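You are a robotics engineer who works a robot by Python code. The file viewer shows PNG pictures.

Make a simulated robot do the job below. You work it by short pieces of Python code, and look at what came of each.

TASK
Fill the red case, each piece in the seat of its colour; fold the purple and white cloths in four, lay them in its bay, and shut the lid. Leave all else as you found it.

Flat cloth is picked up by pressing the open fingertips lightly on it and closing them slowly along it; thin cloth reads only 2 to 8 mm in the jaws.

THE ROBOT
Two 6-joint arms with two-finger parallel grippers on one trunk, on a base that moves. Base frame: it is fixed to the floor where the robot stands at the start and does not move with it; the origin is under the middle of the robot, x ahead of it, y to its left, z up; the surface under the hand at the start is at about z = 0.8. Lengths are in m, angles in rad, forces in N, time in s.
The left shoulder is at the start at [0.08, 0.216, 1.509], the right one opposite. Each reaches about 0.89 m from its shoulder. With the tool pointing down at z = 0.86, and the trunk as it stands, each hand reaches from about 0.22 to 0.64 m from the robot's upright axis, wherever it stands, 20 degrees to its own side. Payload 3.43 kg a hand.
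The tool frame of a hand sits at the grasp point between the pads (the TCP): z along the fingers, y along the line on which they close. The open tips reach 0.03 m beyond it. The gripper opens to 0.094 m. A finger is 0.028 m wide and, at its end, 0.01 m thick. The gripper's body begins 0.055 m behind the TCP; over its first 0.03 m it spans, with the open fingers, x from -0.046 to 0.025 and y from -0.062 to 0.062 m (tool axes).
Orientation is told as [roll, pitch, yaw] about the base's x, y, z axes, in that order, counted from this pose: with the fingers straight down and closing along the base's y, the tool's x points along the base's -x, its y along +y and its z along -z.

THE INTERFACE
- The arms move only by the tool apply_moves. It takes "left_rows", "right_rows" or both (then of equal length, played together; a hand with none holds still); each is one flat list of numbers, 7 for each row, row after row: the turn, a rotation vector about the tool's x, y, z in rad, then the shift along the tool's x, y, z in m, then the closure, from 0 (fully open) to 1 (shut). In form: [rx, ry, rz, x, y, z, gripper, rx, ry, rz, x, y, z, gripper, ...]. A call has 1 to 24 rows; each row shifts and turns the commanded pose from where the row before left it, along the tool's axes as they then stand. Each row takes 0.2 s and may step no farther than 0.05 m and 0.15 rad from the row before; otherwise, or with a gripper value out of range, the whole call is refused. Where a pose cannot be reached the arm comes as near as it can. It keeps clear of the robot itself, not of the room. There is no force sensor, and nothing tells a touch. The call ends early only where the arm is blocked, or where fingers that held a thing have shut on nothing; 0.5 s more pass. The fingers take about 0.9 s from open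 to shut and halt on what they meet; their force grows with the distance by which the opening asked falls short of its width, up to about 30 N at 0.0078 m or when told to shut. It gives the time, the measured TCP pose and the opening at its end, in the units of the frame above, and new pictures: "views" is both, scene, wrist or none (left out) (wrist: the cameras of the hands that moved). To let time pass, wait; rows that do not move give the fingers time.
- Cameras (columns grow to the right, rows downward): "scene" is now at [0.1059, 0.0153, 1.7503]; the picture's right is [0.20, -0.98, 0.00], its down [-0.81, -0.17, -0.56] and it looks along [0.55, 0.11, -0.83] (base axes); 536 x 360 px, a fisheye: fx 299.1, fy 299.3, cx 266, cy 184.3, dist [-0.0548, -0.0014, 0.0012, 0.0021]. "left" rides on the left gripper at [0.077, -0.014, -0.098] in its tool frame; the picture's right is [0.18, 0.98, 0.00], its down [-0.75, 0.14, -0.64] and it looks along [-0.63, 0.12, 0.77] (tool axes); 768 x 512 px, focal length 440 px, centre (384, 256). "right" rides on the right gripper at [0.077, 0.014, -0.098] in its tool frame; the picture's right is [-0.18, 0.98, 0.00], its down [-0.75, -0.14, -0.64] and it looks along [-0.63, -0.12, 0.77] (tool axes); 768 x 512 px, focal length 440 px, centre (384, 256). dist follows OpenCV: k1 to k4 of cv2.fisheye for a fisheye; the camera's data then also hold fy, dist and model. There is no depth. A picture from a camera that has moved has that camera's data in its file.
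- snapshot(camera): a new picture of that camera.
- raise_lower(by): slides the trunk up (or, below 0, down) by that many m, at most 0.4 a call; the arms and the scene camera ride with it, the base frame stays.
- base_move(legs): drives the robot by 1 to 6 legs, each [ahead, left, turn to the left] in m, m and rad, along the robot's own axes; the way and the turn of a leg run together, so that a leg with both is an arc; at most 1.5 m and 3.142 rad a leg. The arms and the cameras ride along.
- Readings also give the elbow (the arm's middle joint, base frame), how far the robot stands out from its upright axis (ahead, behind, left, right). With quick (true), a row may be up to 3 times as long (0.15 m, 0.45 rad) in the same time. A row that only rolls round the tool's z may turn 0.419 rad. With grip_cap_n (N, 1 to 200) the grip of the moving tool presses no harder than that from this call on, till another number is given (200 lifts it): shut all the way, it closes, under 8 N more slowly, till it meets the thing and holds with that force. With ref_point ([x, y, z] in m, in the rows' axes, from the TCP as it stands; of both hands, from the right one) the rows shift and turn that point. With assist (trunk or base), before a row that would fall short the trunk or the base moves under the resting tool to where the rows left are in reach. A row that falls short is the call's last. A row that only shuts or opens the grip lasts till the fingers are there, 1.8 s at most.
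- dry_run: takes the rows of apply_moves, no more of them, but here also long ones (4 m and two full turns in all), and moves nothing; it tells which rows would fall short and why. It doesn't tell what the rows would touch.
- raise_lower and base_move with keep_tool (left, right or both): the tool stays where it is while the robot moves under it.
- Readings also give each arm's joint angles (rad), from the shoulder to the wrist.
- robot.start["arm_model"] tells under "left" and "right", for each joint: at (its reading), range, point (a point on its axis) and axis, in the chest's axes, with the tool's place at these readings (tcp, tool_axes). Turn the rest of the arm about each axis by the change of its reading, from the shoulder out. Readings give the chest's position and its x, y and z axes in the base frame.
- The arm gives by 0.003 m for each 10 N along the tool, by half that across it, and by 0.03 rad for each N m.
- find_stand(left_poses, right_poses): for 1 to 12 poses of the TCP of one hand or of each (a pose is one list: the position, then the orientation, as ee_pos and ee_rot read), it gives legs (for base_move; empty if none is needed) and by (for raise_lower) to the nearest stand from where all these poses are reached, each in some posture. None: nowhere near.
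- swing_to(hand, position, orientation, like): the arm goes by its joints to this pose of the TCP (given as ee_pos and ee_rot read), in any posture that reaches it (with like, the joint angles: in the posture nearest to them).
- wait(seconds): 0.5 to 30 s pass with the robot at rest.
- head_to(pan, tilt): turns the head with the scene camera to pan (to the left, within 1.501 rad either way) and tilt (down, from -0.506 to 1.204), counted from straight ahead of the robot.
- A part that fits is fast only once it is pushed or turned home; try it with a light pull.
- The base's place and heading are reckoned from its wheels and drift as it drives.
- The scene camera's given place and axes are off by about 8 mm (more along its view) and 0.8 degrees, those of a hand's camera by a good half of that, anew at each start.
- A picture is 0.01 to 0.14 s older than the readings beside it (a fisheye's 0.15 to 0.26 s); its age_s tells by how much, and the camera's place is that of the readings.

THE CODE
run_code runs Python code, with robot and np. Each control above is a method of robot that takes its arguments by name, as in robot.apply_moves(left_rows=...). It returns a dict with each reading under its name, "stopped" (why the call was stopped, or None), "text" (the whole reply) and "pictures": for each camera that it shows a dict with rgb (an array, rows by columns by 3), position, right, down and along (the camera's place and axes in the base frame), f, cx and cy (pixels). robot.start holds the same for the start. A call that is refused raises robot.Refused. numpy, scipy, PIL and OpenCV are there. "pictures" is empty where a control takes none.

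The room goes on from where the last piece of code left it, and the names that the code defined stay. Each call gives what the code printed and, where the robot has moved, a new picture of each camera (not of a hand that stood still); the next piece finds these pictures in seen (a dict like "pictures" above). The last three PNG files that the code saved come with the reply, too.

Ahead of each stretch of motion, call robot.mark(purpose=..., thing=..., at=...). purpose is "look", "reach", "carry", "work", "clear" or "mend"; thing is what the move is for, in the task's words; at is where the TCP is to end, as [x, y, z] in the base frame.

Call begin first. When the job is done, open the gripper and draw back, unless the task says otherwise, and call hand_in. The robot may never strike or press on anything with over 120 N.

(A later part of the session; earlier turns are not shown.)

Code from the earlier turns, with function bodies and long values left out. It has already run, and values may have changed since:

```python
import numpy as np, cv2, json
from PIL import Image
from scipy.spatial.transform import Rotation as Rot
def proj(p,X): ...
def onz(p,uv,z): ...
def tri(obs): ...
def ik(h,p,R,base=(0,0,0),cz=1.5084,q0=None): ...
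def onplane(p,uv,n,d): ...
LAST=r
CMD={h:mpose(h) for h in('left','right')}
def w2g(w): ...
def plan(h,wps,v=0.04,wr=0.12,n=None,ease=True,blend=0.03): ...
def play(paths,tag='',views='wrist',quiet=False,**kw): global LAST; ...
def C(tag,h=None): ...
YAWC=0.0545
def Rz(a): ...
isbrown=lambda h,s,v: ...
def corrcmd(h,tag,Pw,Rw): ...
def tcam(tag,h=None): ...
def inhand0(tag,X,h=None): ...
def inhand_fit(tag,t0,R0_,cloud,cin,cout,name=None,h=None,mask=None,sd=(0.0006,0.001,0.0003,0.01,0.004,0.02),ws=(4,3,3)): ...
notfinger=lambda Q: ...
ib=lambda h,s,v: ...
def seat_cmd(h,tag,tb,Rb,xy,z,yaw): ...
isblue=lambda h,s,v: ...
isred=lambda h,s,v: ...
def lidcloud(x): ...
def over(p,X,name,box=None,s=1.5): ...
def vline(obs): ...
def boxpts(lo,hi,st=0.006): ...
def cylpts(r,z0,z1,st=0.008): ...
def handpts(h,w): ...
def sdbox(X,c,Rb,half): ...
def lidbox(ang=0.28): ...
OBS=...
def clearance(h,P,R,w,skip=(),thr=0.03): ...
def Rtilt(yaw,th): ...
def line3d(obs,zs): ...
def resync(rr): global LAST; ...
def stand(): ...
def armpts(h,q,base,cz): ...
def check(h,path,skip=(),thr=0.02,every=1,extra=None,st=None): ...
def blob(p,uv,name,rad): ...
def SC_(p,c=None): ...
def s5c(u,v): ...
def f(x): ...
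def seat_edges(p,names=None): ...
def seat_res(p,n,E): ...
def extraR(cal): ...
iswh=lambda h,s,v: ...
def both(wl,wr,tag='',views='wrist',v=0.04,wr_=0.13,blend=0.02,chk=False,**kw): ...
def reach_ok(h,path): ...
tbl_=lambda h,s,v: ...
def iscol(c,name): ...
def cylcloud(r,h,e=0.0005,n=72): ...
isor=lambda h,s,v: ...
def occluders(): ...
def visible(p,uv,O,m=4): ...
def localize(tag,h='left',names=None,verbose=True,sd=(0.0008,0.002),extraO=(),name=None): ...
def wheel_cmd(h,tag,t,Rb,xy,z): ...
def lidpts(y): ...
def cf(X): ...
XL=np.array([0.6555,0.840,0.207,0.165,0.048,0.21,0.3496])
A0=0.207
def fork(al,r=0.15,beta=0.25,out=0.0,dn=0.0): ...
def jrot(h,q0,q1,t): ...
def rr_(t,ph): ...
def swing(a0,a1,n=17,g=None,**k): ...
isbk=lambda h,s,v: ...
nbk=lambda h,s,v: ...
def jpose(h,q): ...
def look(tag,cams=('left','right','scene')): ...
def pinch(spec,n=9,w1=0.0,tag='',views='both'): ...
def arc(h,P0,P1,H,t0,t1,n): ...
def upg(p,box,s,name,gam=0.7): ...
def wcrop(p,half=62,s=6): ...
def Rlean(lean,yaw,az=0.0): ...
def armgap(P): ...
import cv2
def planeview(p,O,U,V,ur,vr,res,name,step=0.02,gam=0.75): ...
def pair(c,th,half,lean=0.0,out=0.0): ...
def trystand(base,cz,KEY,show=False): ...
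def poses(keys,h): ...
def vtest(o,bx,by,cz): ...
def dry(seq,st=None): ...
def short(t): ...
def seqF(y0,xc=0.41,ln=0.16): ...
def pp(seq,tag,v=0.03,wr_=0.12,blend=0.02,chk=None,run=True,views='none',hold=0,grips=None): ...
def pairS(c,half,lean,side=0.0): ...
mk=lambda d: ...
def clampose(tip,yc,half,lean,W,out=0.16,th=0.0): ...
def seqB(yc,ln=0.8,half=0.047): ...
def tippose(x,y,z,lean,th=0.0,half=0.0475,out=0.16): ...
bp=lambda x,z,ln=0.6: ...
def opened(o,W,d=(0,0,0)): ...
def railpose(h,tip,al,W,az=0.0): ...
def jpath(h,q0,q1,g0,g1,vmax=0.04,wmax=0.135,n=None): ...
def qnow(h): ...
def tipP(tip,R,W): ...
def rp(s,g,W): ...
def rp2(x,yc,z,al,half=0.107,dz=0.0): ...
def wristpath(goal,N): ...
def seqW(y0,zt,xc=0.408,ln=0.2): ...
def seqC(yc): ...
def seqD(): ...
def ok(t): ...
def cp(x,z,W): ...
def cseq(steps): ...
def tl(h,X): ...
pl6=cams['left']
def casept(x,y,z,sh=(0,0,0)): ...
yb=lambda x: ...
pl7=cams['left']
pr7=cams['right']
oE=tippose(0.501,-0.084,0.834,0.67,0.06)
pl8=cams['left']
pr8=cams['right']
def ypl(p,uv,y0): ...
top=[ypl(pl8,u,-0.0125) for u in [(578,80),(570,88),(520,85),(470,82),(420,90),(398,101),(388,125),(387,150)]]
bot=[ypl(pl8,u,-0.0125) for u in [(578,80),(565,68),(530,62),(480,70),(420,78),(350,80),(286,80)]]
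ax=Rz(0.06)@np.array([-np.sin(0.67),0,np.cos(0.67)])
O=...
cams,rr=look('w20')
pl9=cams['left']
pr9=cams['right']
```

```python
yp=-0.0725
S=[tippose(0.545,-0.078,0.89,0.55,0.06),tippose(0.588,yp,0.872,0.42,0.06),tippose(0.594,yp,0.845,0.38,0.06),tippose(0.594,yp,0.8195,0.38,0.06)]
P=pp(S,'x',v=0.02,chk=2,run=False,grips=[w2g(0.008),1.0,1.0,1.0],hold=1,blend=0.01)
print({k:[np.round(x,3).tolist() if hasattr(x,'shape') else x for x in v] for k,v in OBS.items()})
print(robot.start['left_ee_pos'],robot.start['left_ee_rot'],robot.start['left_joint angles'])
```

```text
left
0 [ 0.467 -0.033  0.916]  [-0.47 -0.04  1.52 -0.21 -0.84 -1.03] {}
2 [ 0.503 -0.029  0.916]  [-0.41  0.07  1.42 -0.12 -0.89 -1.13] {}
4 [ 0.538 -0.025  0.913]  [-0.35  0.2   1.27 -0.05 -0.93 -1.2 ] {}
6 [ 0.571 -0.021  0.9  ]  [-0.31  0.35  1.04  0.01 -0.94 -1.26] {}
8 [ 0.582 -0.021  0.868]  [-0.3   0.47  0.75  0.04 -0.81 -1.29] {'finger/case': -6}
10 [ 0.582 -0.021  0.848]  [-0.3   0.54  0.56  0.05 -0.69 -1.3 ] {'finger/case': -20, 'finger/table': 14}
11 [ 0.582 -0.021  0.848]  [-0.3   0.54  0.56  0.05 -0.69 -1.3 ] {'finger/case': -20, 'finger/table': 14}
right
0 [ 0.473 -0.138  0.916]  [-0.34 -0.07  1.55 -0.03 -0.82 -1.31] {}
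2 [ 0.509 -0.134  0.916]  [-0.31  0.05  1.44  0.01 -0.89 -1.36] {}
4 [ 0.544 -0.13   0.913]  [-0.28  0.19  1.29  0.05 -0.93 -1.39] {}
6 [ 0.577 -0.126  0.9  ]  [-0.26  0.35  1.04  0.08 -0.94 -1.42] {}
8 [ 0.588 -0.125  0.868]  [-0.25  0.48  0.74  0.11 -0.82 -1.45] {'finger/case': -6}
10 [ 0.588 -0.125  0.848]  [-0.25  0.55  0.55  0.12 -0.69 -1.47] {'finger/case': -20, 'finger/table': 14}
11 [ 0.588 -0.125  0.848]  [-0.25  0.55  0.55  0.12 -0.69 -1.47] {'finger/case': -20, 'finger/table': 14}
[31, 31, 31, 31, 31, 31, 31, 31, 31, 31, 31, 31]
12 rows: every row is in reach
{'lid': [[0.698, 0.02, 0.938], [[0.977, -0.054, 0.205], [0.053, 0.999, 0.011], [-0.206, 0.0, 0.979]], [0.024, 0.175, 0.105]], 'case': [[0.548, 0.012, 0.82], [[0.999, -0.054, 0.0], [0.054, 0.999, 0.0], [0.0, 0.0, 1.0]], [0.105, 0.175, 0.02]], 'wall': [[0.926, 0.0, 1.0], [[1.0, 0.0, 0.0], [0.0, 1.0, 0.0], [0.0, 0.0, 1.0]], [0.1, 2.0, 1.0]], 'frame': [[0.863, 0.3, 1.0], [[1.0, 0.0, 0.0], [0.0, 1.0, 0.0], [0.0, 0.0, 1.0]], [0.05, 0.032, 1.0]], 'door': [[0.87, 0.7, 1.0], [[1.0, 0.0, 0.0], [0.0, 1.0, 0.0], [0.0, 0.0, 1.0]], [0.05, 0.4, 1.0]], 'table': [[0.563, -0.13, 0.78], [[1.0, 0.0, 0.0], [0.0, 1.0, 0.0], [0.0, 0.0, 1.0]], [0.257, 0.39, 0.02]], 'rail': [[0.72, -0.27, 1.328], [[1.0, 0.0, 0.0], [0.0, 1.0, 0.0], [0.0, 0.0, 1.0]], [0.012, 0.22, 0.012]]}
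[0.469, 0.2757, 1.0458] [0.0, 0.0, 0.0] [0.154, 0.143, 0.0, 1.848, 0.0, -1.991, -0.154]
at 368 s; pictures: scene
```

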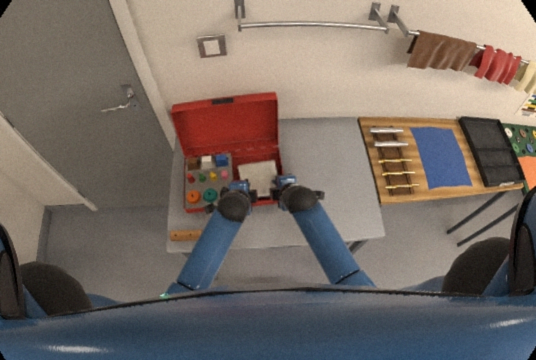

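```python
S=[tippose(0.545,-0.078,0.89,0.55,0.06),tippose(0.588,yp,0.872,0.42,0.06),tippose(0.594,yp,0.845,0.38,0.06),tippose(0.594,yp,0.8215,0.38,0.06)]
robot.mark(purpose='work',thing='white cloth',at=[0.582,-0.021,0.85])
rr=pp(S,'w21',v=0.02,grips=[w2g(0.008),1.0,1.0,1.0],hold=1,blend=0.01)
cams,rr=look('w21',('left','right'))
Image.fromarray(cams['right']['rgb']).save('a.png')
robot.mark(purpose='clear',thing='white cloth',at=[0.55,-0.024,0.93])
rr=pp([tippose(0.592,yp,0.86,0.38,0.06),tippose(0.56,yp-0.002,0.905,0.4,0.06)],'w22',v=0.025,blend=0.01)
cams,rr=look('w22')
```

```text
12 rows: every row is in reach
left pos [ 0.5814 -0.0232  0.8507] rot [0.384, -0.145, -1.569] w 0.0 | meas-cmd mm [-0.4 -2.3  1. ] rot [0.003 0.    0.002] q [-0.26, 0.473, 0.0, 0.689, 0.037, -0.754, -1.283]
right pos [ 0.5873 -0.1267  0.8501] rot [-0.391, -0.154, 1.693] w 0.0 | meas-cmd mm [-0.7 -1.5  0.4] rot [ 0.006 -0.006  0.001] q [-0.29, 0.588, 0.0, 0.478, 0.138, -0.661, -1.485]
t 371.1 chest [-0.0365, -0.0785, 1.5043] stopped None
6 rows: every row is in reach
left pos [ 0.5468 -0.0247  0.9335] rot [0.4, -0.147, -1.573] w 0.0 | meas-cmd mm [-0.4 -1.8  0.4] rot [ 0.     0.005 -0.   ] q [-0.286, 0.241, 0.0, 1.319, 0.012, -1.136, -1.237]
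right pos [ 0.5532 -0.1288  0.933 ] rot [-0.408, -0.148, 1.695] w 0.0 | meas-cmd mm [-0.3 -1.5 -0.1] rot [ 0.001 -0.003  0.001] q [-0.307, 0.29, 0.0, 1.246, 0.077, -1.108, -1.396]
t 372.8 chest [-0.0359, -0.0783, 1.5043] stopped None
at 373 s; pictures: scene, right, left, a.png
```

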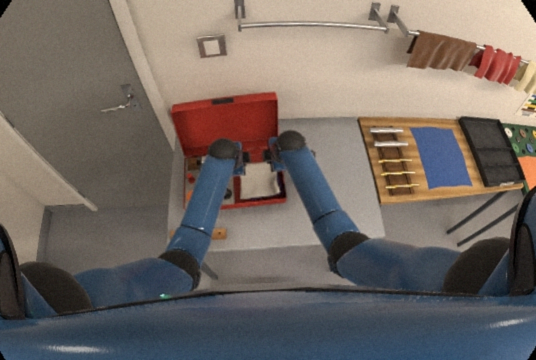

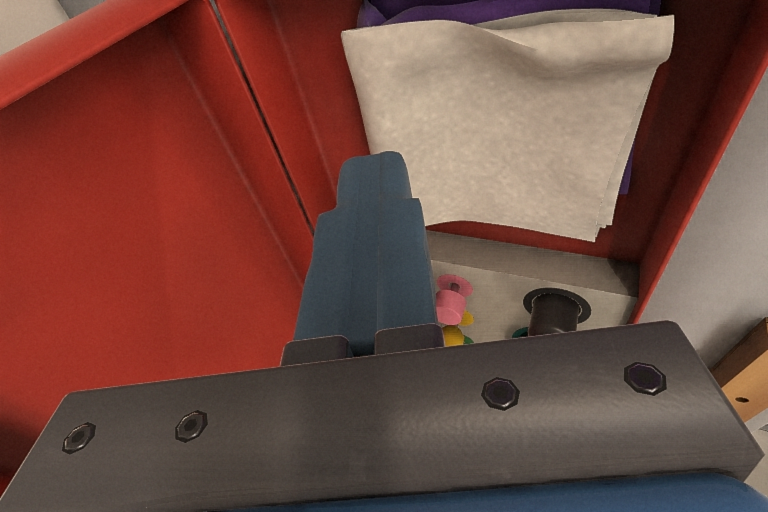

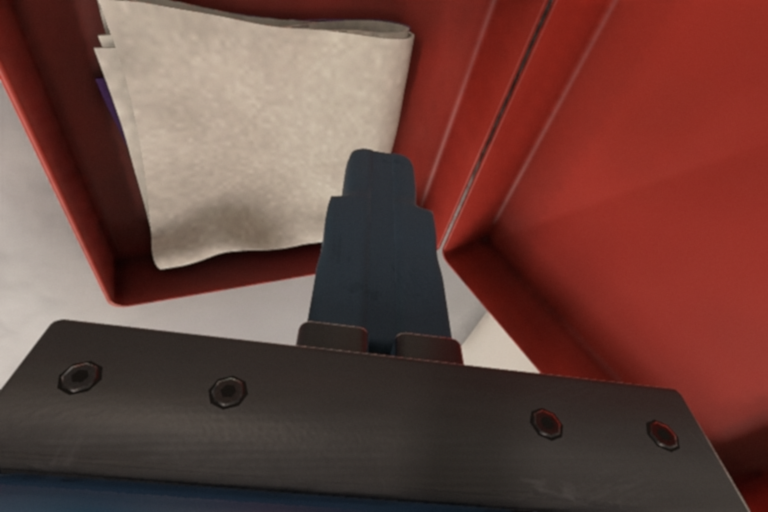

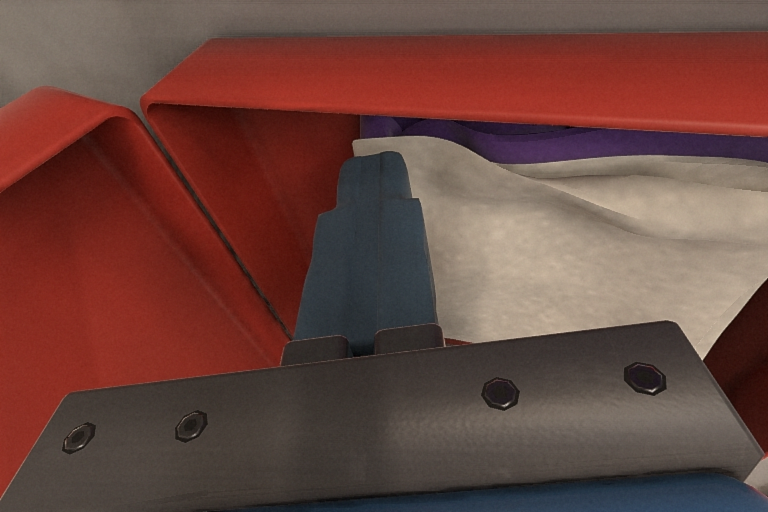

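```python
plA=cams['left'];prA=cams['right'];prP=C('w21','right')
print('fold R',tri([(prA,(341,31)),(prP,(353,141))]))
print('lid top right',tri([(pl6,(636,181)),(pl9,(751,374))]))
print('hinge right',tri([(pl9,(494,203)),(plA,(442,252)),(prP,(140,105))]))
print('front right rim corner',onz(plA,(113,304),0.84),onz(pl9,(251,304),0.84),tri([(plA,(113,304)),(pl9,(251,304))]))
print('model',casept(XL[0],-0.1846,0.84),casept(XL[0]-0.21,-0.1846,0.84))
SH=np.array([-0.002,-0.008,0])
def fk_(al,**k):
    P,R=fork(al,**k);return P+SH,R
def lidseq(**k): return [{'right':fk_(A0,out=0.06,**k)}]+[{'right':fk_(a,**k)} for a in np.linspace(A0,-1.46,9)]+[{'right':fk_(-1.46,out=0.05,**k)}]
mid={'right':(np.array([0.6,-0.26,1.0]),Rot.from_euler('x',0.7).as_matrix()@CMD['right'][1])}
for st in [(0.11,-0.07,1.379),(0.11,-0.078,1.42),(0.11,-0.078,1.46),(0.11,-0.078,1.504),(0.07,-0.078,1.379),(0.03,-0.078,1.33),(-0.036,-0.078,1.25),(-0.036,-0.078,1.15)]:
    q=np.array([0.2,0.68,0,0.73,1.27,-1.82,1.54]);es=[]
    for o in lidseq():
        q,e=ik('right',*o['right'],(st[0],st[1],0.02),st[2],q);es.append(round(e*1000))
    print(st,es,np.round(q,2))
```

```text
fold R (array([ 0.6134, -0.1327,  0.8146]), array([0.0045, 0.0045]))
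lid top right (array([ 0.7078, -0.1526,  1.0416]), array([0.0002, 0.0002]))
hinge right (array([ 0.6661, -0.1568,  0.8389]), array([0.0019, 0.0008, 0.0021]))
front right rim corner [ 0.4583 -0.1597  0.84  ] [ 0.4571 -0.1613  0.84  ] (array([ 0.4577, -0.1626,  0.8385]), array([0.0005, 0.0005]))
model [ 0.6646 -0.1486  0.84  ] [ 0.4549 -0.1601  0.84  ]
(0.11, -0.07, 1.379) [0, 0, 0, 0, 0, 0, 0, 0, 0, 0, 0] [ 0.46 -0.04  0.    1.3   1.47 -1.8  -0.21]
(0.11, -0.078, 1.42) [0, 0, 0, 0, 0, 0, 0, 0, 0, 0, 0] [ 0.44  0.02  0.    1.1   1.45 -1.76 -0.36]
(0.11, -0.078, 1.46) [18, 10, 0, 0, 0, 0, 0, 0, 0, 0, 0] [ 0.44  0.12  0.    0.81  1.41 -1.74 -0.55]
(0.11, -0.078, 1.504) [41, 33, 3, 0, 0, 0, 0, 0, 0, 0, 7] [ 0.44  0.37  0.    0.22  1.36 -1.66 -0.89]
(0.07, -0.078, 1.379) [8, 0, 0, 0, 0, 0, 0, 0, 0, 0, 0] [ 0.39  0.06  0.    1.19  1.49 -1.73 -0.22]
(0.03, -0.078, 1.33) [18, 9, 0, 0, 0, 0, 0, 0, 0, 0, 0] [ 0.36  0.12  0.    1.28  1.52 -1.71 -0.06]
(-0.036, -0.078, 1.25) [44, 35, 1, 0, 0, 0, 0, 0, 0, 0, 0] [ 0.31  0.27  0.    1.34  1.55 -1.67  0.14]
(-0.036, -0.078, 1.15) [25, 16, 0, 0, 0, 0, 0, 0, 0, 0, 0] [ 0.31  0.29  0.    1.63  1.58 -1.67  0.45]
at 373 s; pictures: none, as the robot has not moved
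```

```python
SH=np.array([0.0,-0.0075,0]);ST=(0.11,-0.078,1.39)
qA,e=ik('right',*fk_(A0,out=0.05),(ST[0],ST[1],0.02),ST[2],np.array([0.2,0.68,0,0.73,1.27,-1.82,1.54]));print(np.round(qA,2),e)
q0=np.array(LAST['right_joint angles'])
qM=np.array([0.15,0.15,0,1.45,1.05,-1.6,1.0])
PM,RM=jpose('right',qM);print('mid',np.round(PM,3),np.round(RM,2))
pR=jpath('right',q0,qM,1.0,w2g(0.075))
check('right',pR,every=3,thr=0.04)
n=len(pR)
pL=plan('left',[((0.48,0.0,0.985),None,None),((0.33,0.14,1.06),Rlean(0.2,-1.2),0.5),((0.235,0.245,1.075),Rlean(0.05,-0.9),0.0)],n=n)
check('left',pL,every=3,thr=0.04)
print(armgap({'left':pL,'right':pR}))
idx=sorted(set(np.linspace(0,n-1,min(n,24)).round().astype(int)))
print(n,short(dry([{'left':pL[i],'right':pR[i]} for i in idx])))
```

```text
[ 0.22  0.68  0.    0.69  1.26 -1.81  1.5 ] 8.25294679275054e-13
mid [ 0.474 -0.168  1.022] [[-0.5   0.86  0.1 ]
 [ 0.47  0.18  0.86]
 [ 0.72  0.48 -0.5 ]]
0 [ 0.553 -0.107  0.934]  [-0.3   0.29  1.25  0.1  -1.12 -1.34] {}
3 [ 0.543 -0.117  0.933]  [-0.24  0.27  1.27  0.21 -1.18 -1.06] {}
6 [ 0.532 -0.126  0.936]  [-0.19  0.25  1.3   0.33 -1.24 -0.78] {}
9 [ 0.521 -0.133  0.942]  [-0.13  0.24  1.32  0.45 -1.3  -0.48] {}
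12 [ 0.511 -0.139  0.952]  [-0.08  0.22  1.35  0.57 -1.36 -0.19] {}
15 [ 0.501 -0.145  0.966]  [-0.02  0.2   1.38  0.69 -1.42  0.12] {}
18 [ 0.491 -0.152  0.984]  [ 0.04  0.18  1.4   0.82 -1.48  0.44] {}
21 [ 0.481 -0.161  1.005]  [ 0.1   0.16  1.43  0.95 -1.55  0.76] {}
24 [ 0.474 -0.168  1.022]  [ 0.15  0.15  1.45  1.05 -1.6   1.  ] {}
0 [ 0.539 -0.02   0.939]  [-0.32  0.24  1.34  0.01 -1.15 -1.24] {}
3 [ 0.496 -0.005  0.973]  [-0.32  0.1   1.62  0.01 -1.29 -1.25] {}
6 [0.455 0.023 0.997]  [-0.29 -0.    1.83  0.01 -1.44 -1.22] {}
9 [0.416 0.06  1.017]  [-0.23 -0.09  1.99  0.   -1.58 -1.19] {}
12 [0.377 0.096 1.037]  [-0.14 -0.16  2.14  0.   -1.71 -1.18] {}
15 [0.338 0.133 1.055]  [-0.04 -0.22  2.27  0.   -1.84 -1.2 ] {}
18 [0.3   0.174 1.065]  [ 0.13 -0.28  2.36  0.02 -1.93 -1.24] {}
21 [0.262 0.216 1.071]  [ 0.34 -0.31  2.41  0.03 -2.01 -1.33] {}
22 [0.249 0.23  1.073] ERR 0.005 [ 0.41 -0.33  2.42  0.03 -2.01 -1.36] {}
23 [0.239 0.24  1.074] ERR 0.009 [ 0.47 -0.34  2.42  0.03 -2.01 -1.39] {}
24 [0.235 0.245 1.075] ERR 0.010 [ 0.5  -0.35  2.42  0.03 -2.01 -1.41] {}
[16, 24, 34, 45, 59, 75, 94, 114, 137, 160, 184, 202, 217, 232, 249, 265, 279, 294, 310, 330, 350, 372, 396, 402, 403]
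25 left hand would fall short: row 22, 23, 24 (row 22: joint 5 at its end (1 is at the shoulder); short by 0.01 m and 0.017 rad
at 373 s; pictures: scene
```

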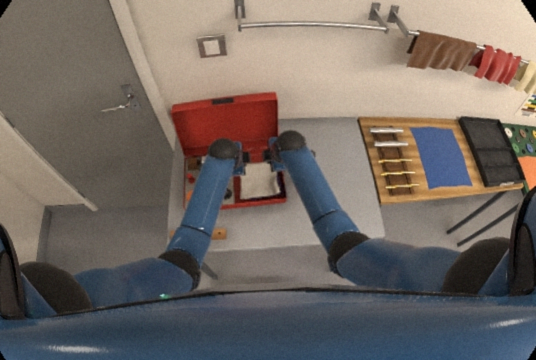

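```python
def stand():
    c=LAST['chest position'];a=LAST['chest axes'][0];return (c[0],c[1],np.arctan2(a[1],a[0])),c[2]
print(stand(),LAST['robot x, y, heading'] if 'robot x, y, heading' in LAST else '',jpose('right',LAST['right_joint angles'])[0],LAST['right_ee_pos'])
base,cz=stand()
Pa,Ra=fk_(A0,out=0.05);print(Pa)
PM=Pa-np.array([ST[0]-base[0],0,ST[2]-cz])-np.array([0.10,0.015,0.01])
qM,e=ik('right',PM,Ra,base,cz,qA);print(PM,np.round(qM,2),e)
pR=jpath('right',q0,qM,1.0,w2g(0.075),wmax=0.14)
# take out the model's small offset along the way
d0=CMD['right'][0]-jpose('right',q0)[0];print(d0)
pR=[(p+d0*(1-(i+1)/len(pR)),R,g) for i,(p,R,g) in enumerate(pR)]
check('right',pR,every=3,thr=0.04)
n=len(pR)
pL=plan('left',[((0.48,0.0,0.985),None,None),((0.34,0.13,1.05),Rlean(0.3,-1.3),0.5),((0.235,0.245,1.07),Rlean(0.2,-1.0),0.0)],n=n)
check('left',pL,every=4,thr=0.04)
print(armgap({'left':pL,'right':pR}))
idx=sorted(set(np.linspace(0,n-1,min(n,24)).round().astype(int)))
print(n,short(dry([{'left':pL[i],'right':pR[i]} for i in idx])))
D=np.array([ST[0]-base[0],0,ST[2]-cz])
for h,p in [('left',pL),('right',pR)]:
    print(h,np.round(p[-1][0]+D,3),clearance(h,p[-1][0]+D,p[-1][1],0.094*(1-p[-1][2]),(),0.12))
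```

```text
((-0.0359, -0.0783, np.float64(-0.020401249936659514)), 1.5043) [-0.0367, -0.0767, -0.026] [ 0.5537 -0.1292  0.9339] [0.5532, -0.1288, 0.933]
[ 0.7218 -0.2071  0.9819]
[ 0.4759 -0.2221  1.0862] [ 0.25  0.34  0.    1.22  1.31 -1.93  1.68] 5.883153144121535e-11
[-0.0002  0.0019 -0.0009]
0 [ 0.552 -0.129  0.933]  [-0.3   0.29  1.24  0.1  -1.12 -1.34] {}
3 [ 0.542 -0.137  0.932]  [-0.25  0.3   1.24  0.21 -1.2  -1.04] {}
6 [ 0.533 -0.143  0.935]  [-0.19  0.3   1.24  0.34 -1.28 -0.75] {}
9 [ 0.524 -0.149  0.943]  [-0.14  0.31  1.23  0.46 -1.36 -0.44] {}
12 [ 0.516 -0.154  0.956]  [-0.08  0.31  1.23  0.58 -1.44 -0.12] {}
15 [ 0.509 -0.16   0.973]  [-0.02  0.32  1.23  0.72 -1.53  0.2 ] {}
18 [ 0.501 -0.169  0.995]  [ 0.04  0.32  1.23  0.85 -1.62  0.54] {}
21 [ 0.494 -0.181  1.021]  [ 0.1   0.33  1.22  0.99 -1.72  0.89] {}
24 [ 0.486 -0.198  1.051]  [ 0.17  0.34  1.22  1.14 -1.82  1.27] {}
27 [ 0.477 -0.219  1.082]  [ 0.24  0.34  1.22  1.29 -1.92  1.63] {}
28 [ 0.476 -0.222  1.086]  [ 0.25  0.34  1.22  1.31 -1.93  1.68] {}
0 [ 0.54  -0.021  0.938]  [-0.28  0.21  1.37  0.01 -1.15 -1.24] {}
4 [ 0.491 -0.003  0.976]  [-0.28  0.06  1.68  0.02 -1.31 -1.25] {}
8 [0.445 0.032 1.001]  [-0.23 -0.06  1.9   0.   -1.45 -1.23] {}
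12 [0.4   0.074 1.022]  [-0.16 -0.17  2.09 -0.01 -1.56 -1.23] {}
16 [0.356 0.116 1.043]  [-0.05 -0.27  2.25 -0.01 -1.67 -1.26] {}
20 [0.312 0.161 1.055]  [ 0.14 -0.36  2.37  0.03 -1.73 -1.33] {}
24 [0.268 0.208 1.064]  [ 0.41 -0.42  2.44  0.09 -1.8  -1.46] {}
28 [0.235 0.245 1.07 ]  [ 0.66 -0.43  2.47  0.13 -1.88 -1.59] {}
[34, 40, 47, 56, 67, 80, 96, 114, 134, 155, 176, 188, 200, 213, 225, 239, 255, 271, 290, 308, 326, 345, 359, 370, 383, 397, 413, 426, 432]
29 left hand would fall short: row 21, 22, 23, 24 (row 21: the arm would meet the robot's body; short by 0.005 m and 0.017 rad
left [0.381 0.245 0.956] {'finger/case': 115, 'finger/table': 115}
right [ 0.622 -0.222  0.972] {'finger/lid': 38, 'finger/case': 108, 'body/lid': 112}
at 373 s; pictures: scene
```

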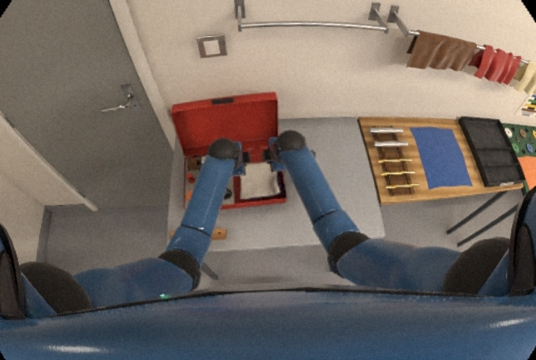

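```python
for tgt,ln in [((0.26,0.29,1.05),0.12),((0.25,0.28,1.04),0.08),((0.27,0.29,1.06),0.12)]:
    pL=plan('left',[((0.48,0.0,0.985),None,None),((0.36,0.15,1.04),Rlean(0.25,-1.3),0.5),(tgt,Rlean(ln,-1.0),0.0)],n=n)
    print(tgt,short(dry([{'left':pL[i],'right':pR[i]} for i in idx])))
    X=np.vstack(list(handpts('left',0.094).values()))@pL[-1][1].T+pL[-1][0]+D
    print('  hand extents after drive',np.round(X.min(0),3),np.round(X.max(0),3))
```

```text
(0.26, 0.29, 1.05) left hand would fall short: row 23, 24 (row 23: the arm would meet the robot's body; short by 0.009 m and 0.017 rad
  hand extents after drive [0.312 0.217 0.899] [0.477 0.378 1.178]
(0.25, 0.28, 1.04) left hand would fall short: row 22, 23, 24 (row 22: the arm would meet the robot's body; short by 0.012 m and 0.017 rad
  hand extents after drive [0.306 0.207 0.891] [0.469 0.368 1.169]
(0.27, 0.29, 1.06) every row is in reach
  hand extents after drive [0.322 0.217 0.909] [0.487 0.378 1.188]
at 373 s; pictures: scene
```

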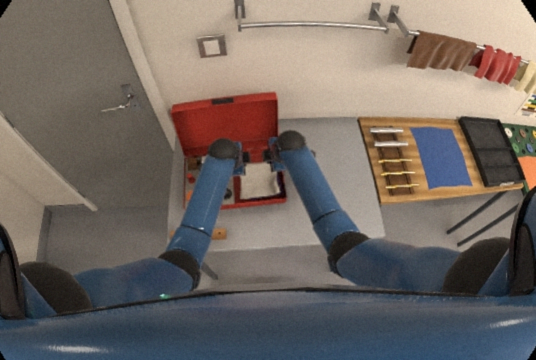

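```python
robot.mark(purpose='reach',thing='lid',at=[float(x) for x in Pa])
rr=play({'left':pL,'right':pR},'d1','none')
assert not rr['stopped']
(x0,y0,th),c0=stand(); dd=Rz(-th)@[0.108-x0,-0.078-y0,0]
rr=robot.base_move(legs=[[float(dd[0]),float(dd[1]),0]]);resync(rr);print(rr['stopped'])
rr=robot.raise_lower(by=float(1.39-stand()[1]));resync(rr);print(rr['stopped'],stand())
cams,rr=look('d2')
Image.fromarray(cams['scene']['rgb']).resize((1608,1080),Image.LANCZOS).save('s.png')
print(CMD['left'][0],CMD['right'][0])
```

```text
left pos [0.2697 0.2873 1.0623] rot [0.105, -0.061, -1.002] w 0.0922 | meas-cmd mm [-0.3 -2.7  2.3] rot [ 0.005 -0.001  0.002] q [0.674, -0.232, 0.0, 2.313, 0.075, -1.981, -1.618]
right pos [ 0.4758 -0.2237  1.0866] rot [-0.709, 1.248, -2.199] w 0.0742 | meas-cmd mm [-0.1 -1.6  0.4] rot [ 0.001  0.001 -0.   ] q [0.248, 0.346, 0.0, 1.218, 1.307, -1.932, 1.682]
t 379.5 chest [-0.0364, -0.0784, 1.5043] stopped None
None
None ((0.1088, -0.0772, np.float64(-0.021600960556824342)), 1.3903)
[0.4155 0.2883 0.9482] [ 0.6208 -0.2233  0.9727]
at 384 s; pictures: scene, right, left, s.png
```

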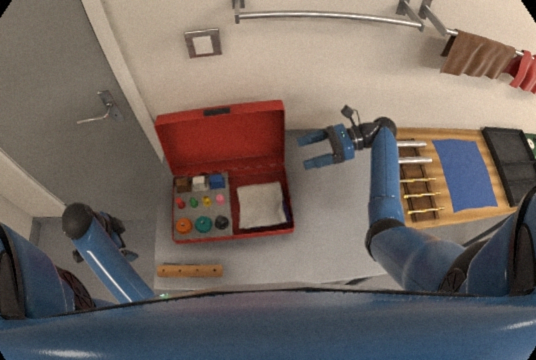

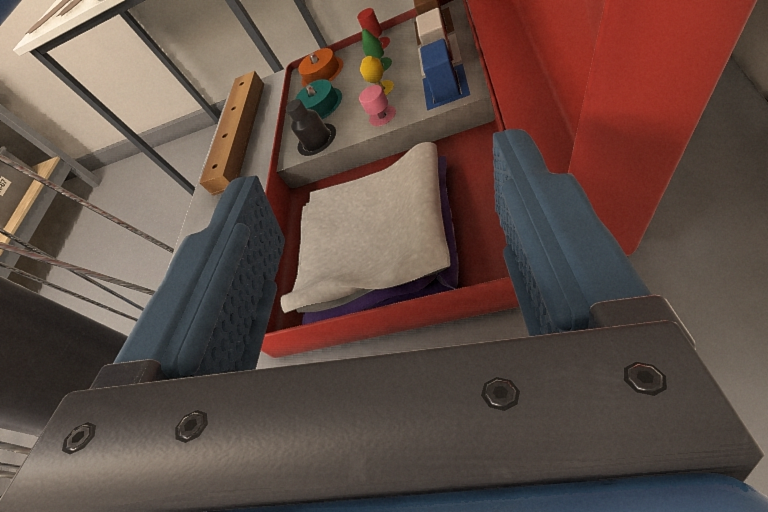

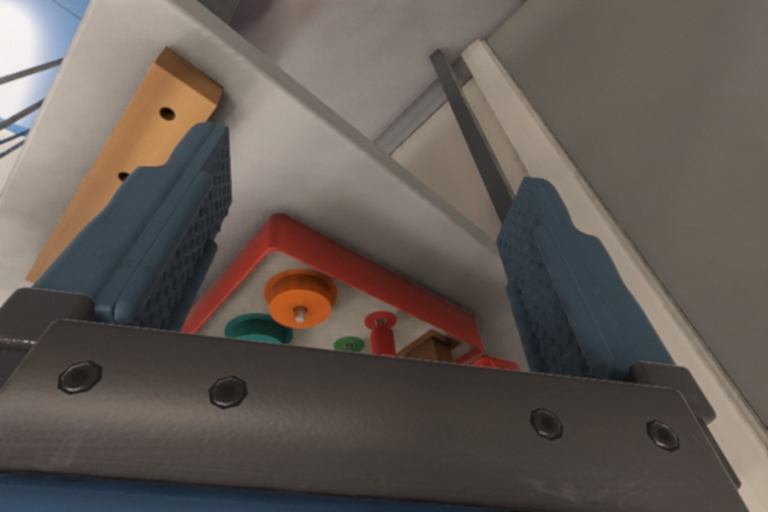

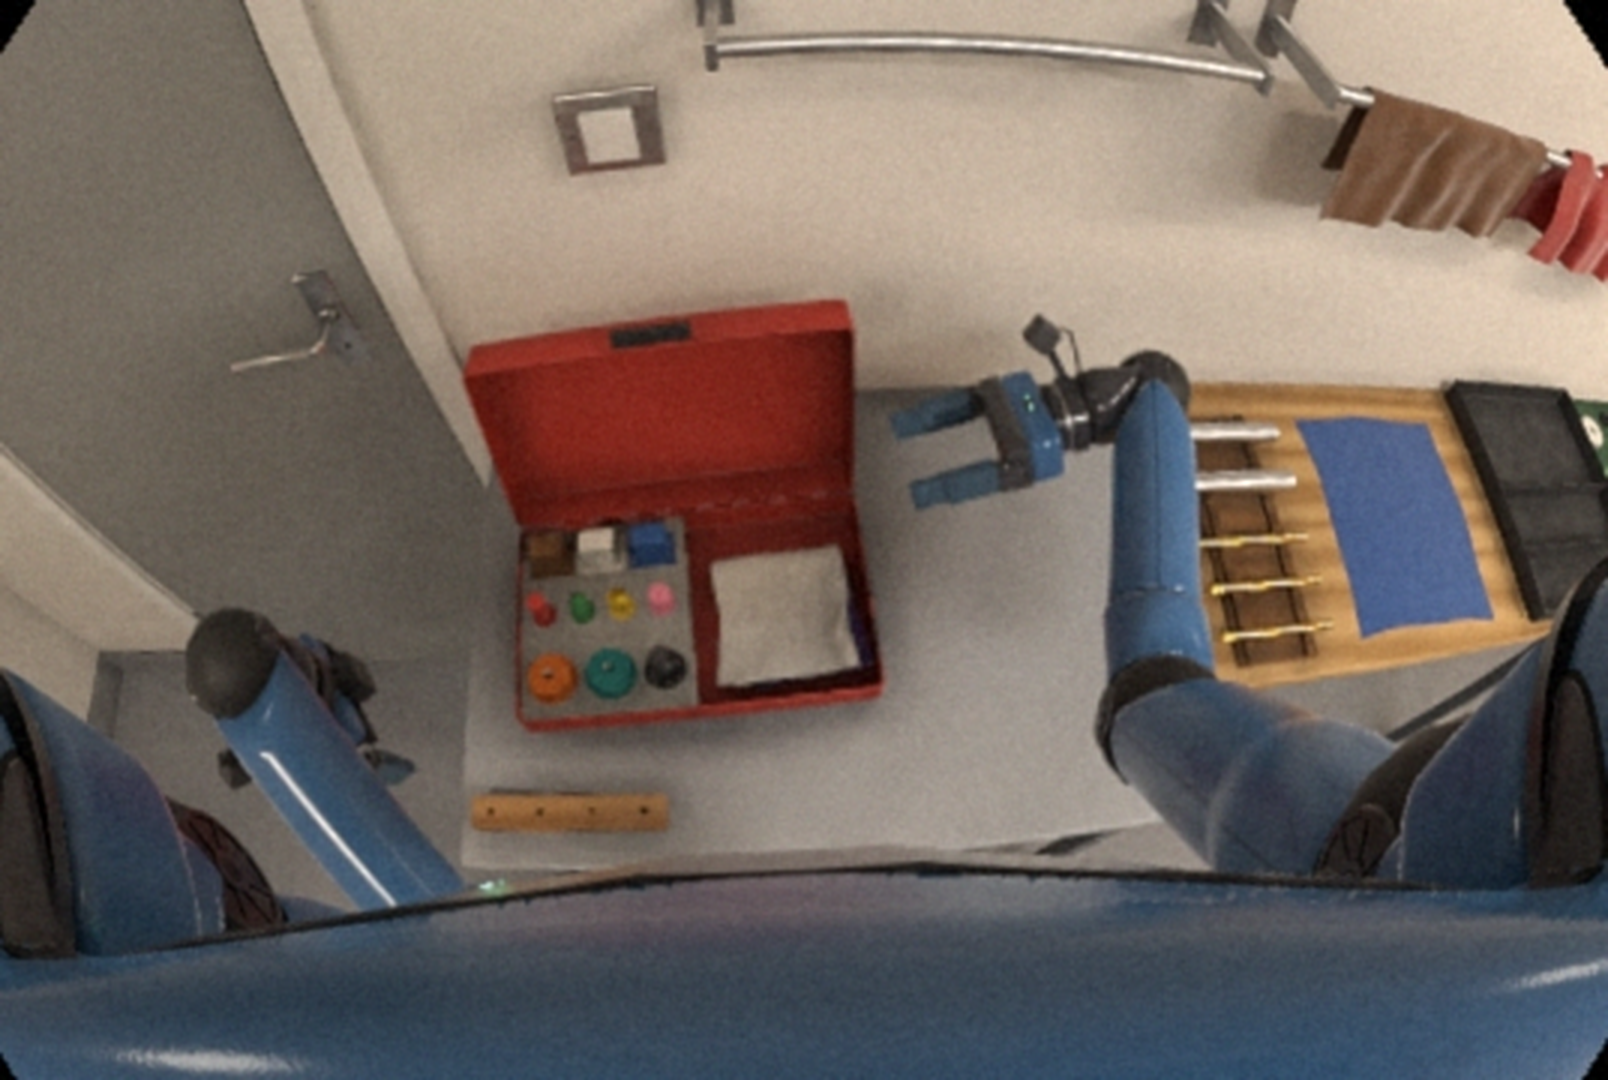

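```python
pB=cams['right']
upg(pB,(250,0,520,340),3.4,'a.png',0.8)
im=pB['rgb'].copy()
nn=np.array([np.cos(A0),0,-np.sin(A0)]);uu=np.array([np.sin(A0),0,np.cos(A0)]);Hh=np.array([XL[0],-0.1846,XL[1]])
for a,b in [(Hh,Hh+0.21*uu),(Hh+0.048*nn,Hh+0.048*nn+0.21*uu),(Hh,Hh+0.048*nn),(Hh,Hh-[0.21,0,0])]:
    X=np.array([Rz(YAWC)@(a+(b-a)*t)+SH for t in np.linspace(0,1,25)])
    for uv in np.array(proj(pB,X)).reshape(-1,2): cv2.circle(im,(int(uv[0]),int(uv[1])),2,(0,255,255),-1)
Image.fromarray(im).resize((1152,768)).save('b.png')
```

```text
at 384 s; pictures: a.png, b.png
```

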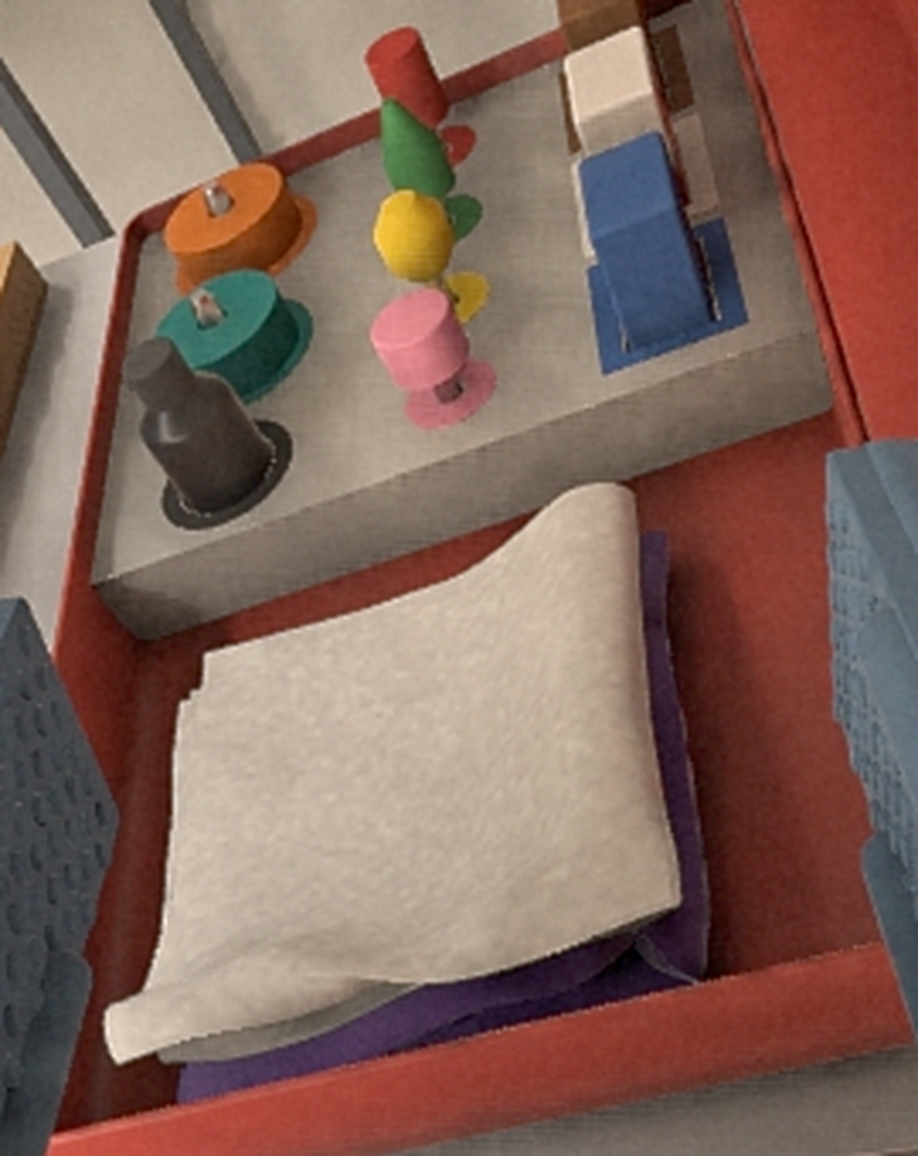

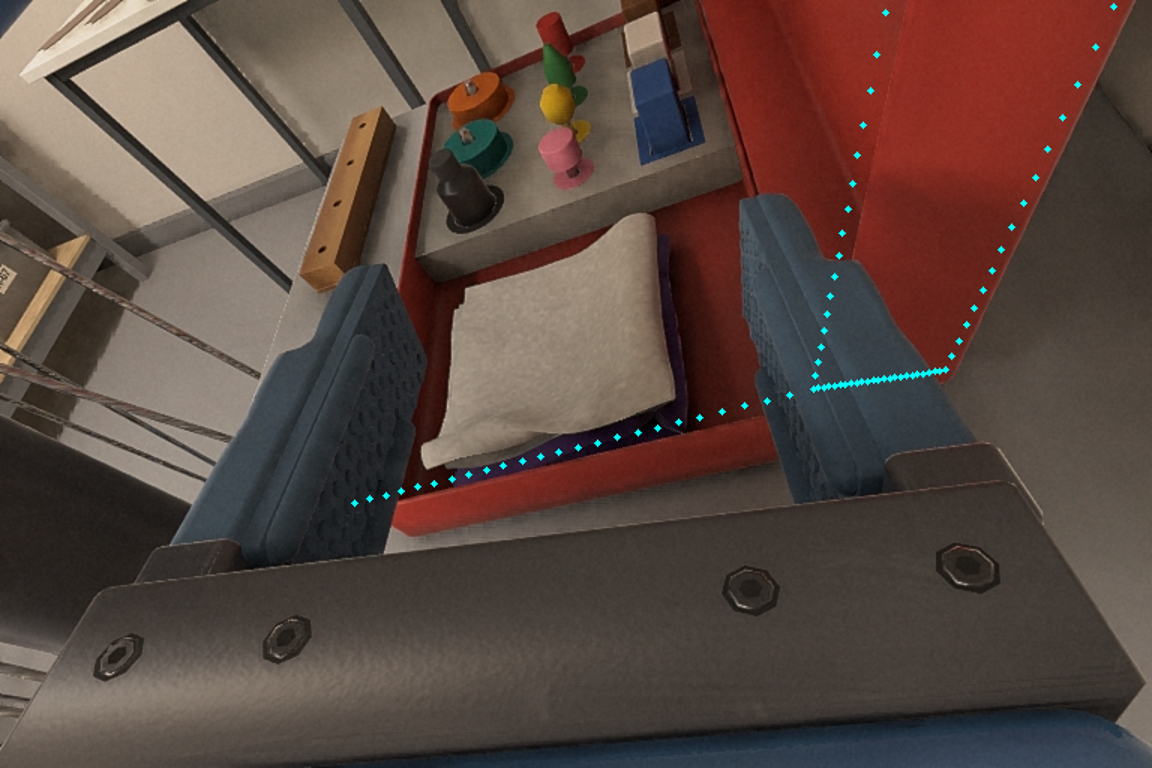

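```python
SH=np.array([0.003,-0.0105,0])
Pa,Ra=fk_(A0,out=0.045);Pi,Ri=fk_(A0)
path=plan('right',[(Pa-[0.02,0.004,0.002],Ra,w2g(0.075)),(Pa,Ra,None),(fk_(A0,out=0.03)[0],Ra,None),(Pi,Ri,w2g(0.068))],v=0.025,blend=0.01)
check('right',path,every=2,thr=0.012)
sw=[(p+SH,R,w2g(0.057)) for p,R,g in swing(A0,-1.40,n=18)]
tail=[(*fk_(-1.425,out=0.007),w2g(0.06)),(*fk_(-1.445,out=0.014),w2g(0.064)),(*fk_(-1.452,out=0.02),w2g(0.066)),(*fk_(-1.452,out=0.027),w2g(0.068)),(*fk_(-1.452,out=0.04),w2g(0.07))]
al=path+sw+tail;idx=sorted(set(np.linspace(0,len(al)-1,24).round().astype(int)))
print(short(dry([{'right':al[i]} for i in idx])))
check('right',sw[-3:]+tail,skip=('lid',),thr=0.03)
robot.mark(purpose='reach',thing='lid',at=[float(x) for x in Pi])
rr=play({'right':path},'d3','wrist')
```

```text
0 [ 0.633 -0.221  0.974]  [ 0.24  0.38  1.16  1.3  -1.92  1.67] {}
2 [ 0.678 -0.214  0.978]  [ 0.2   0.53  0.93  1.28 -1.86  1.6 ] {}
4 [ 0.72  -0.204  0.981]  [ 0.17  0.73  0.59  1.25 -1.79  1.46] {}
6 [ 0.722 -0.168  0.982]  [ 0.11  0.71  0.64  1.28 -1.74  1.5 ] {'finger/lid': 6}
7 [ 0.722 -0.16   0.982]  [ 0.09  0.7   0.66  1.28 -1.73  1.52] {'finger/lid': 5}
every row is in reach
0 [ 0.531 -0.171  0.906]  [ 0.22 -0.05  1.4   1.49 -1.61  0.06] {'finger/case': 17}
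1 [ 0.527 -0.171  0.897]  [ 0.23 -0.05  1.36  1.5  -1.61 -0.05] {'finger/case': 9}
2 [ 0.524 -0.171  0.889]  [ 0.23 -0.05  1.32  1.51 -1.62 -0.14] {'finger/case': 2}
3 [ 0.523 -0.178  0.886]  [ 0.25 -0.04  1.3   1.51 -1.64 -0.18] {'finger/case': 1}
4 [ 0.523 -0.185  0.883]  [ 0.28 -0.03  1.27  1.51 -1.66 -0.21] {'finger/case': -2}
5 [ 0.523 -0.191  0.882]  [ 0.29 -0.03  1.26  1.5  -1.68 -0.23] {'finger/case': -2, 'finger/table': 30, 'body/table': 29}
6 [ 0.523 -0.198  0.882]  [ 0.31 -0.02  1.25  1.5  -1.69 -0.23] {'finger/case': 1, 'finger/table': 29, 'body/table': 28}
7 [ 0.524 -0.211  0.882]  [ 0.35 -0.    1.24  1.48 -1.73 -0.23] {'finger/case': 14, 'finger/table': 28, 'body/table': 27}
right pos [ 0.7222 -0.1609  0.9806] rot [-0.714, 1.244, -2.197] w 0.068 | meas-cmd mm [ 0.2 -0.7 -1.3] rot [-0.001  0.005  0.007] q [0.093, 0.703, 0.0, 0.641, 1.278, -1.73, 1.511]
t 386.5 chest [0.109, -0.0772, 1.3902] stopped None
at 386 s; pictures: scene, right
```

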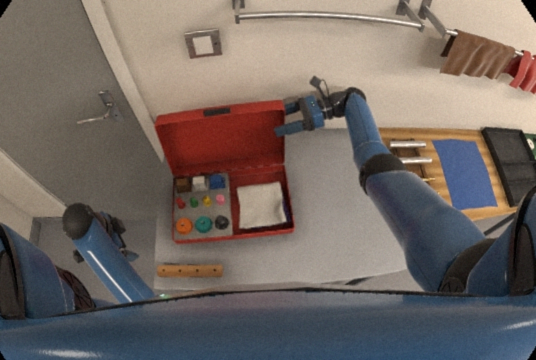

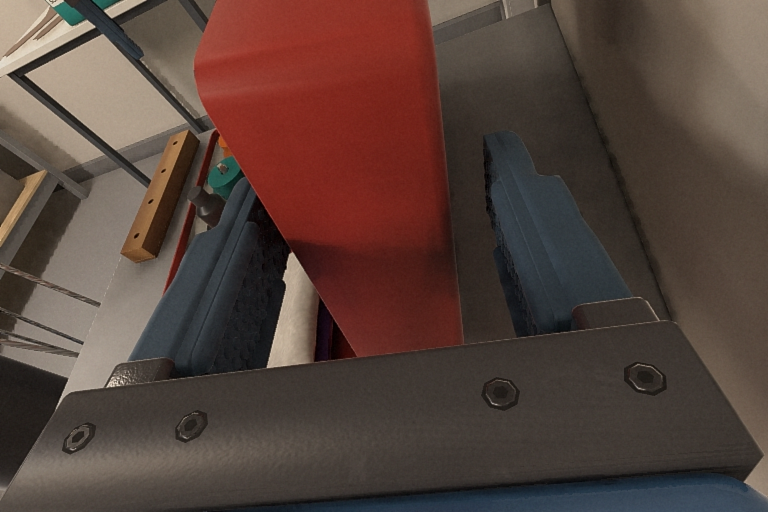

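```python
g=w2g(0.057)
sw=[(p+SH,R,g) for p,R,_ in swing(A0,-1.385,n=18)]
tail=[(*fk_(-1.405,out=0.007),g),(*fk_(-1.43,out=0.014),g),(*fk_(-1.445,out=0.02),g),(*fk_(-1.445,out=0.027),g),(*fk_(-1.445,out=0.04),g)]
check('right',sw[-1:]+tail,skip=('lid',),thr=0.02)
robot.mark(purpose='work',thing='lid',at=[float(x) for x in sw[-1][0]])
rr=play({'right':sw},'d4','wrist')
cams,rr=look('d4',('left','scene'))
```

```text
0 [ 0.525 -0.171  0.891]  [ 0.23 -0.05  1.33  1.51 -1.61 -0.11] {'finger/case': 3}
1 [ 0.524 -0.178  0.888]  [ 0.25 -0.04  1.31  1.51 -1.64 -0.15] {'finger/case': 5}
2 [ 0.524 -0.185  0.885]  [ 0.27 -0.04  1.29  1.51 -1.66 -0.19] {'finger/case': 4}
3 [ 0.523 -0.191  0.883]  [ 0.29 -0.03  1.27  1.5  -1.68 -0.21] {'finger/case': 2}
4 [ 0.524 -0.198  0.883]  [ 0.31 -0.02  1.26  1.49 -1.69 -0.22] {'finger/case': 5}
5 [ 0.524 -0.211  0.883]  [ 0.35 -0.01  1.24  1.48 -1.73 -0.22] {'finger/case': 15}
right pos [ 0.5244 -0.1721  0.89  ] rot [1.52, 0.18, -0.199] w 0.0572 | meas-cmd mm [-0.6 -1.2 -1.3] rot [-0.004  0.001  0.001] q [0.234, -0.054, 0.0, 1.335, 1.504, -1.618, -0.112]
t 390.4 chest [0.109, -0.0773, 1.3902] stopped None
at 390 s; pictures: scene, right
```

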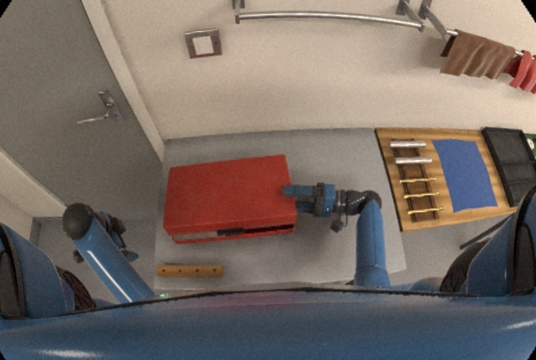

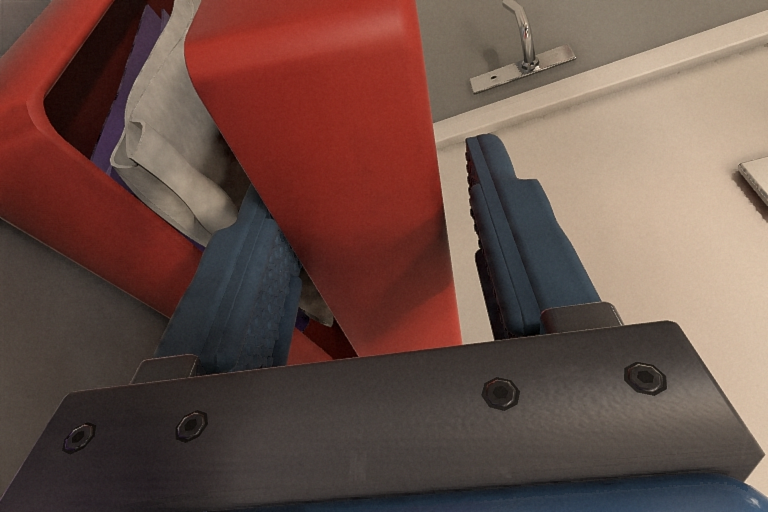

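```python
robot.mark(purpose='work',thing='lid',at=[float(x) for x in tail[-1][0]])
tail2=tail[:-1]+[(*fk_(-1.445,out=0.034),g),(*fk_(-1.443,out=0.045),g)]
rr=play({'right':tail2},'d5','none')
cams,rr=look('d5')
Image.fromarray(cams['scene']['rgb']).resize((1608,1080),Image.LANCZOS).save('s.png')
Image.fromarray(cams['left']['rgb']).save('l.png')
```

```text
right pos [ 0.5244 -0.2179  0.8818] rot [1.534, 0.126, -0.197] w 0.0572 | meas-cmd mm [-0.3 -1.9 -1.1] rot [-0.004  0.003  0.001] q [0.37, 0.002, 0.0, 1.237, 1.47, -1.747, -0.218]
t 392.1 chest [0.1089, -0.0773, 1.3903] stopped None
at 392 s; pictures: scene, right, s.png, l.png
```

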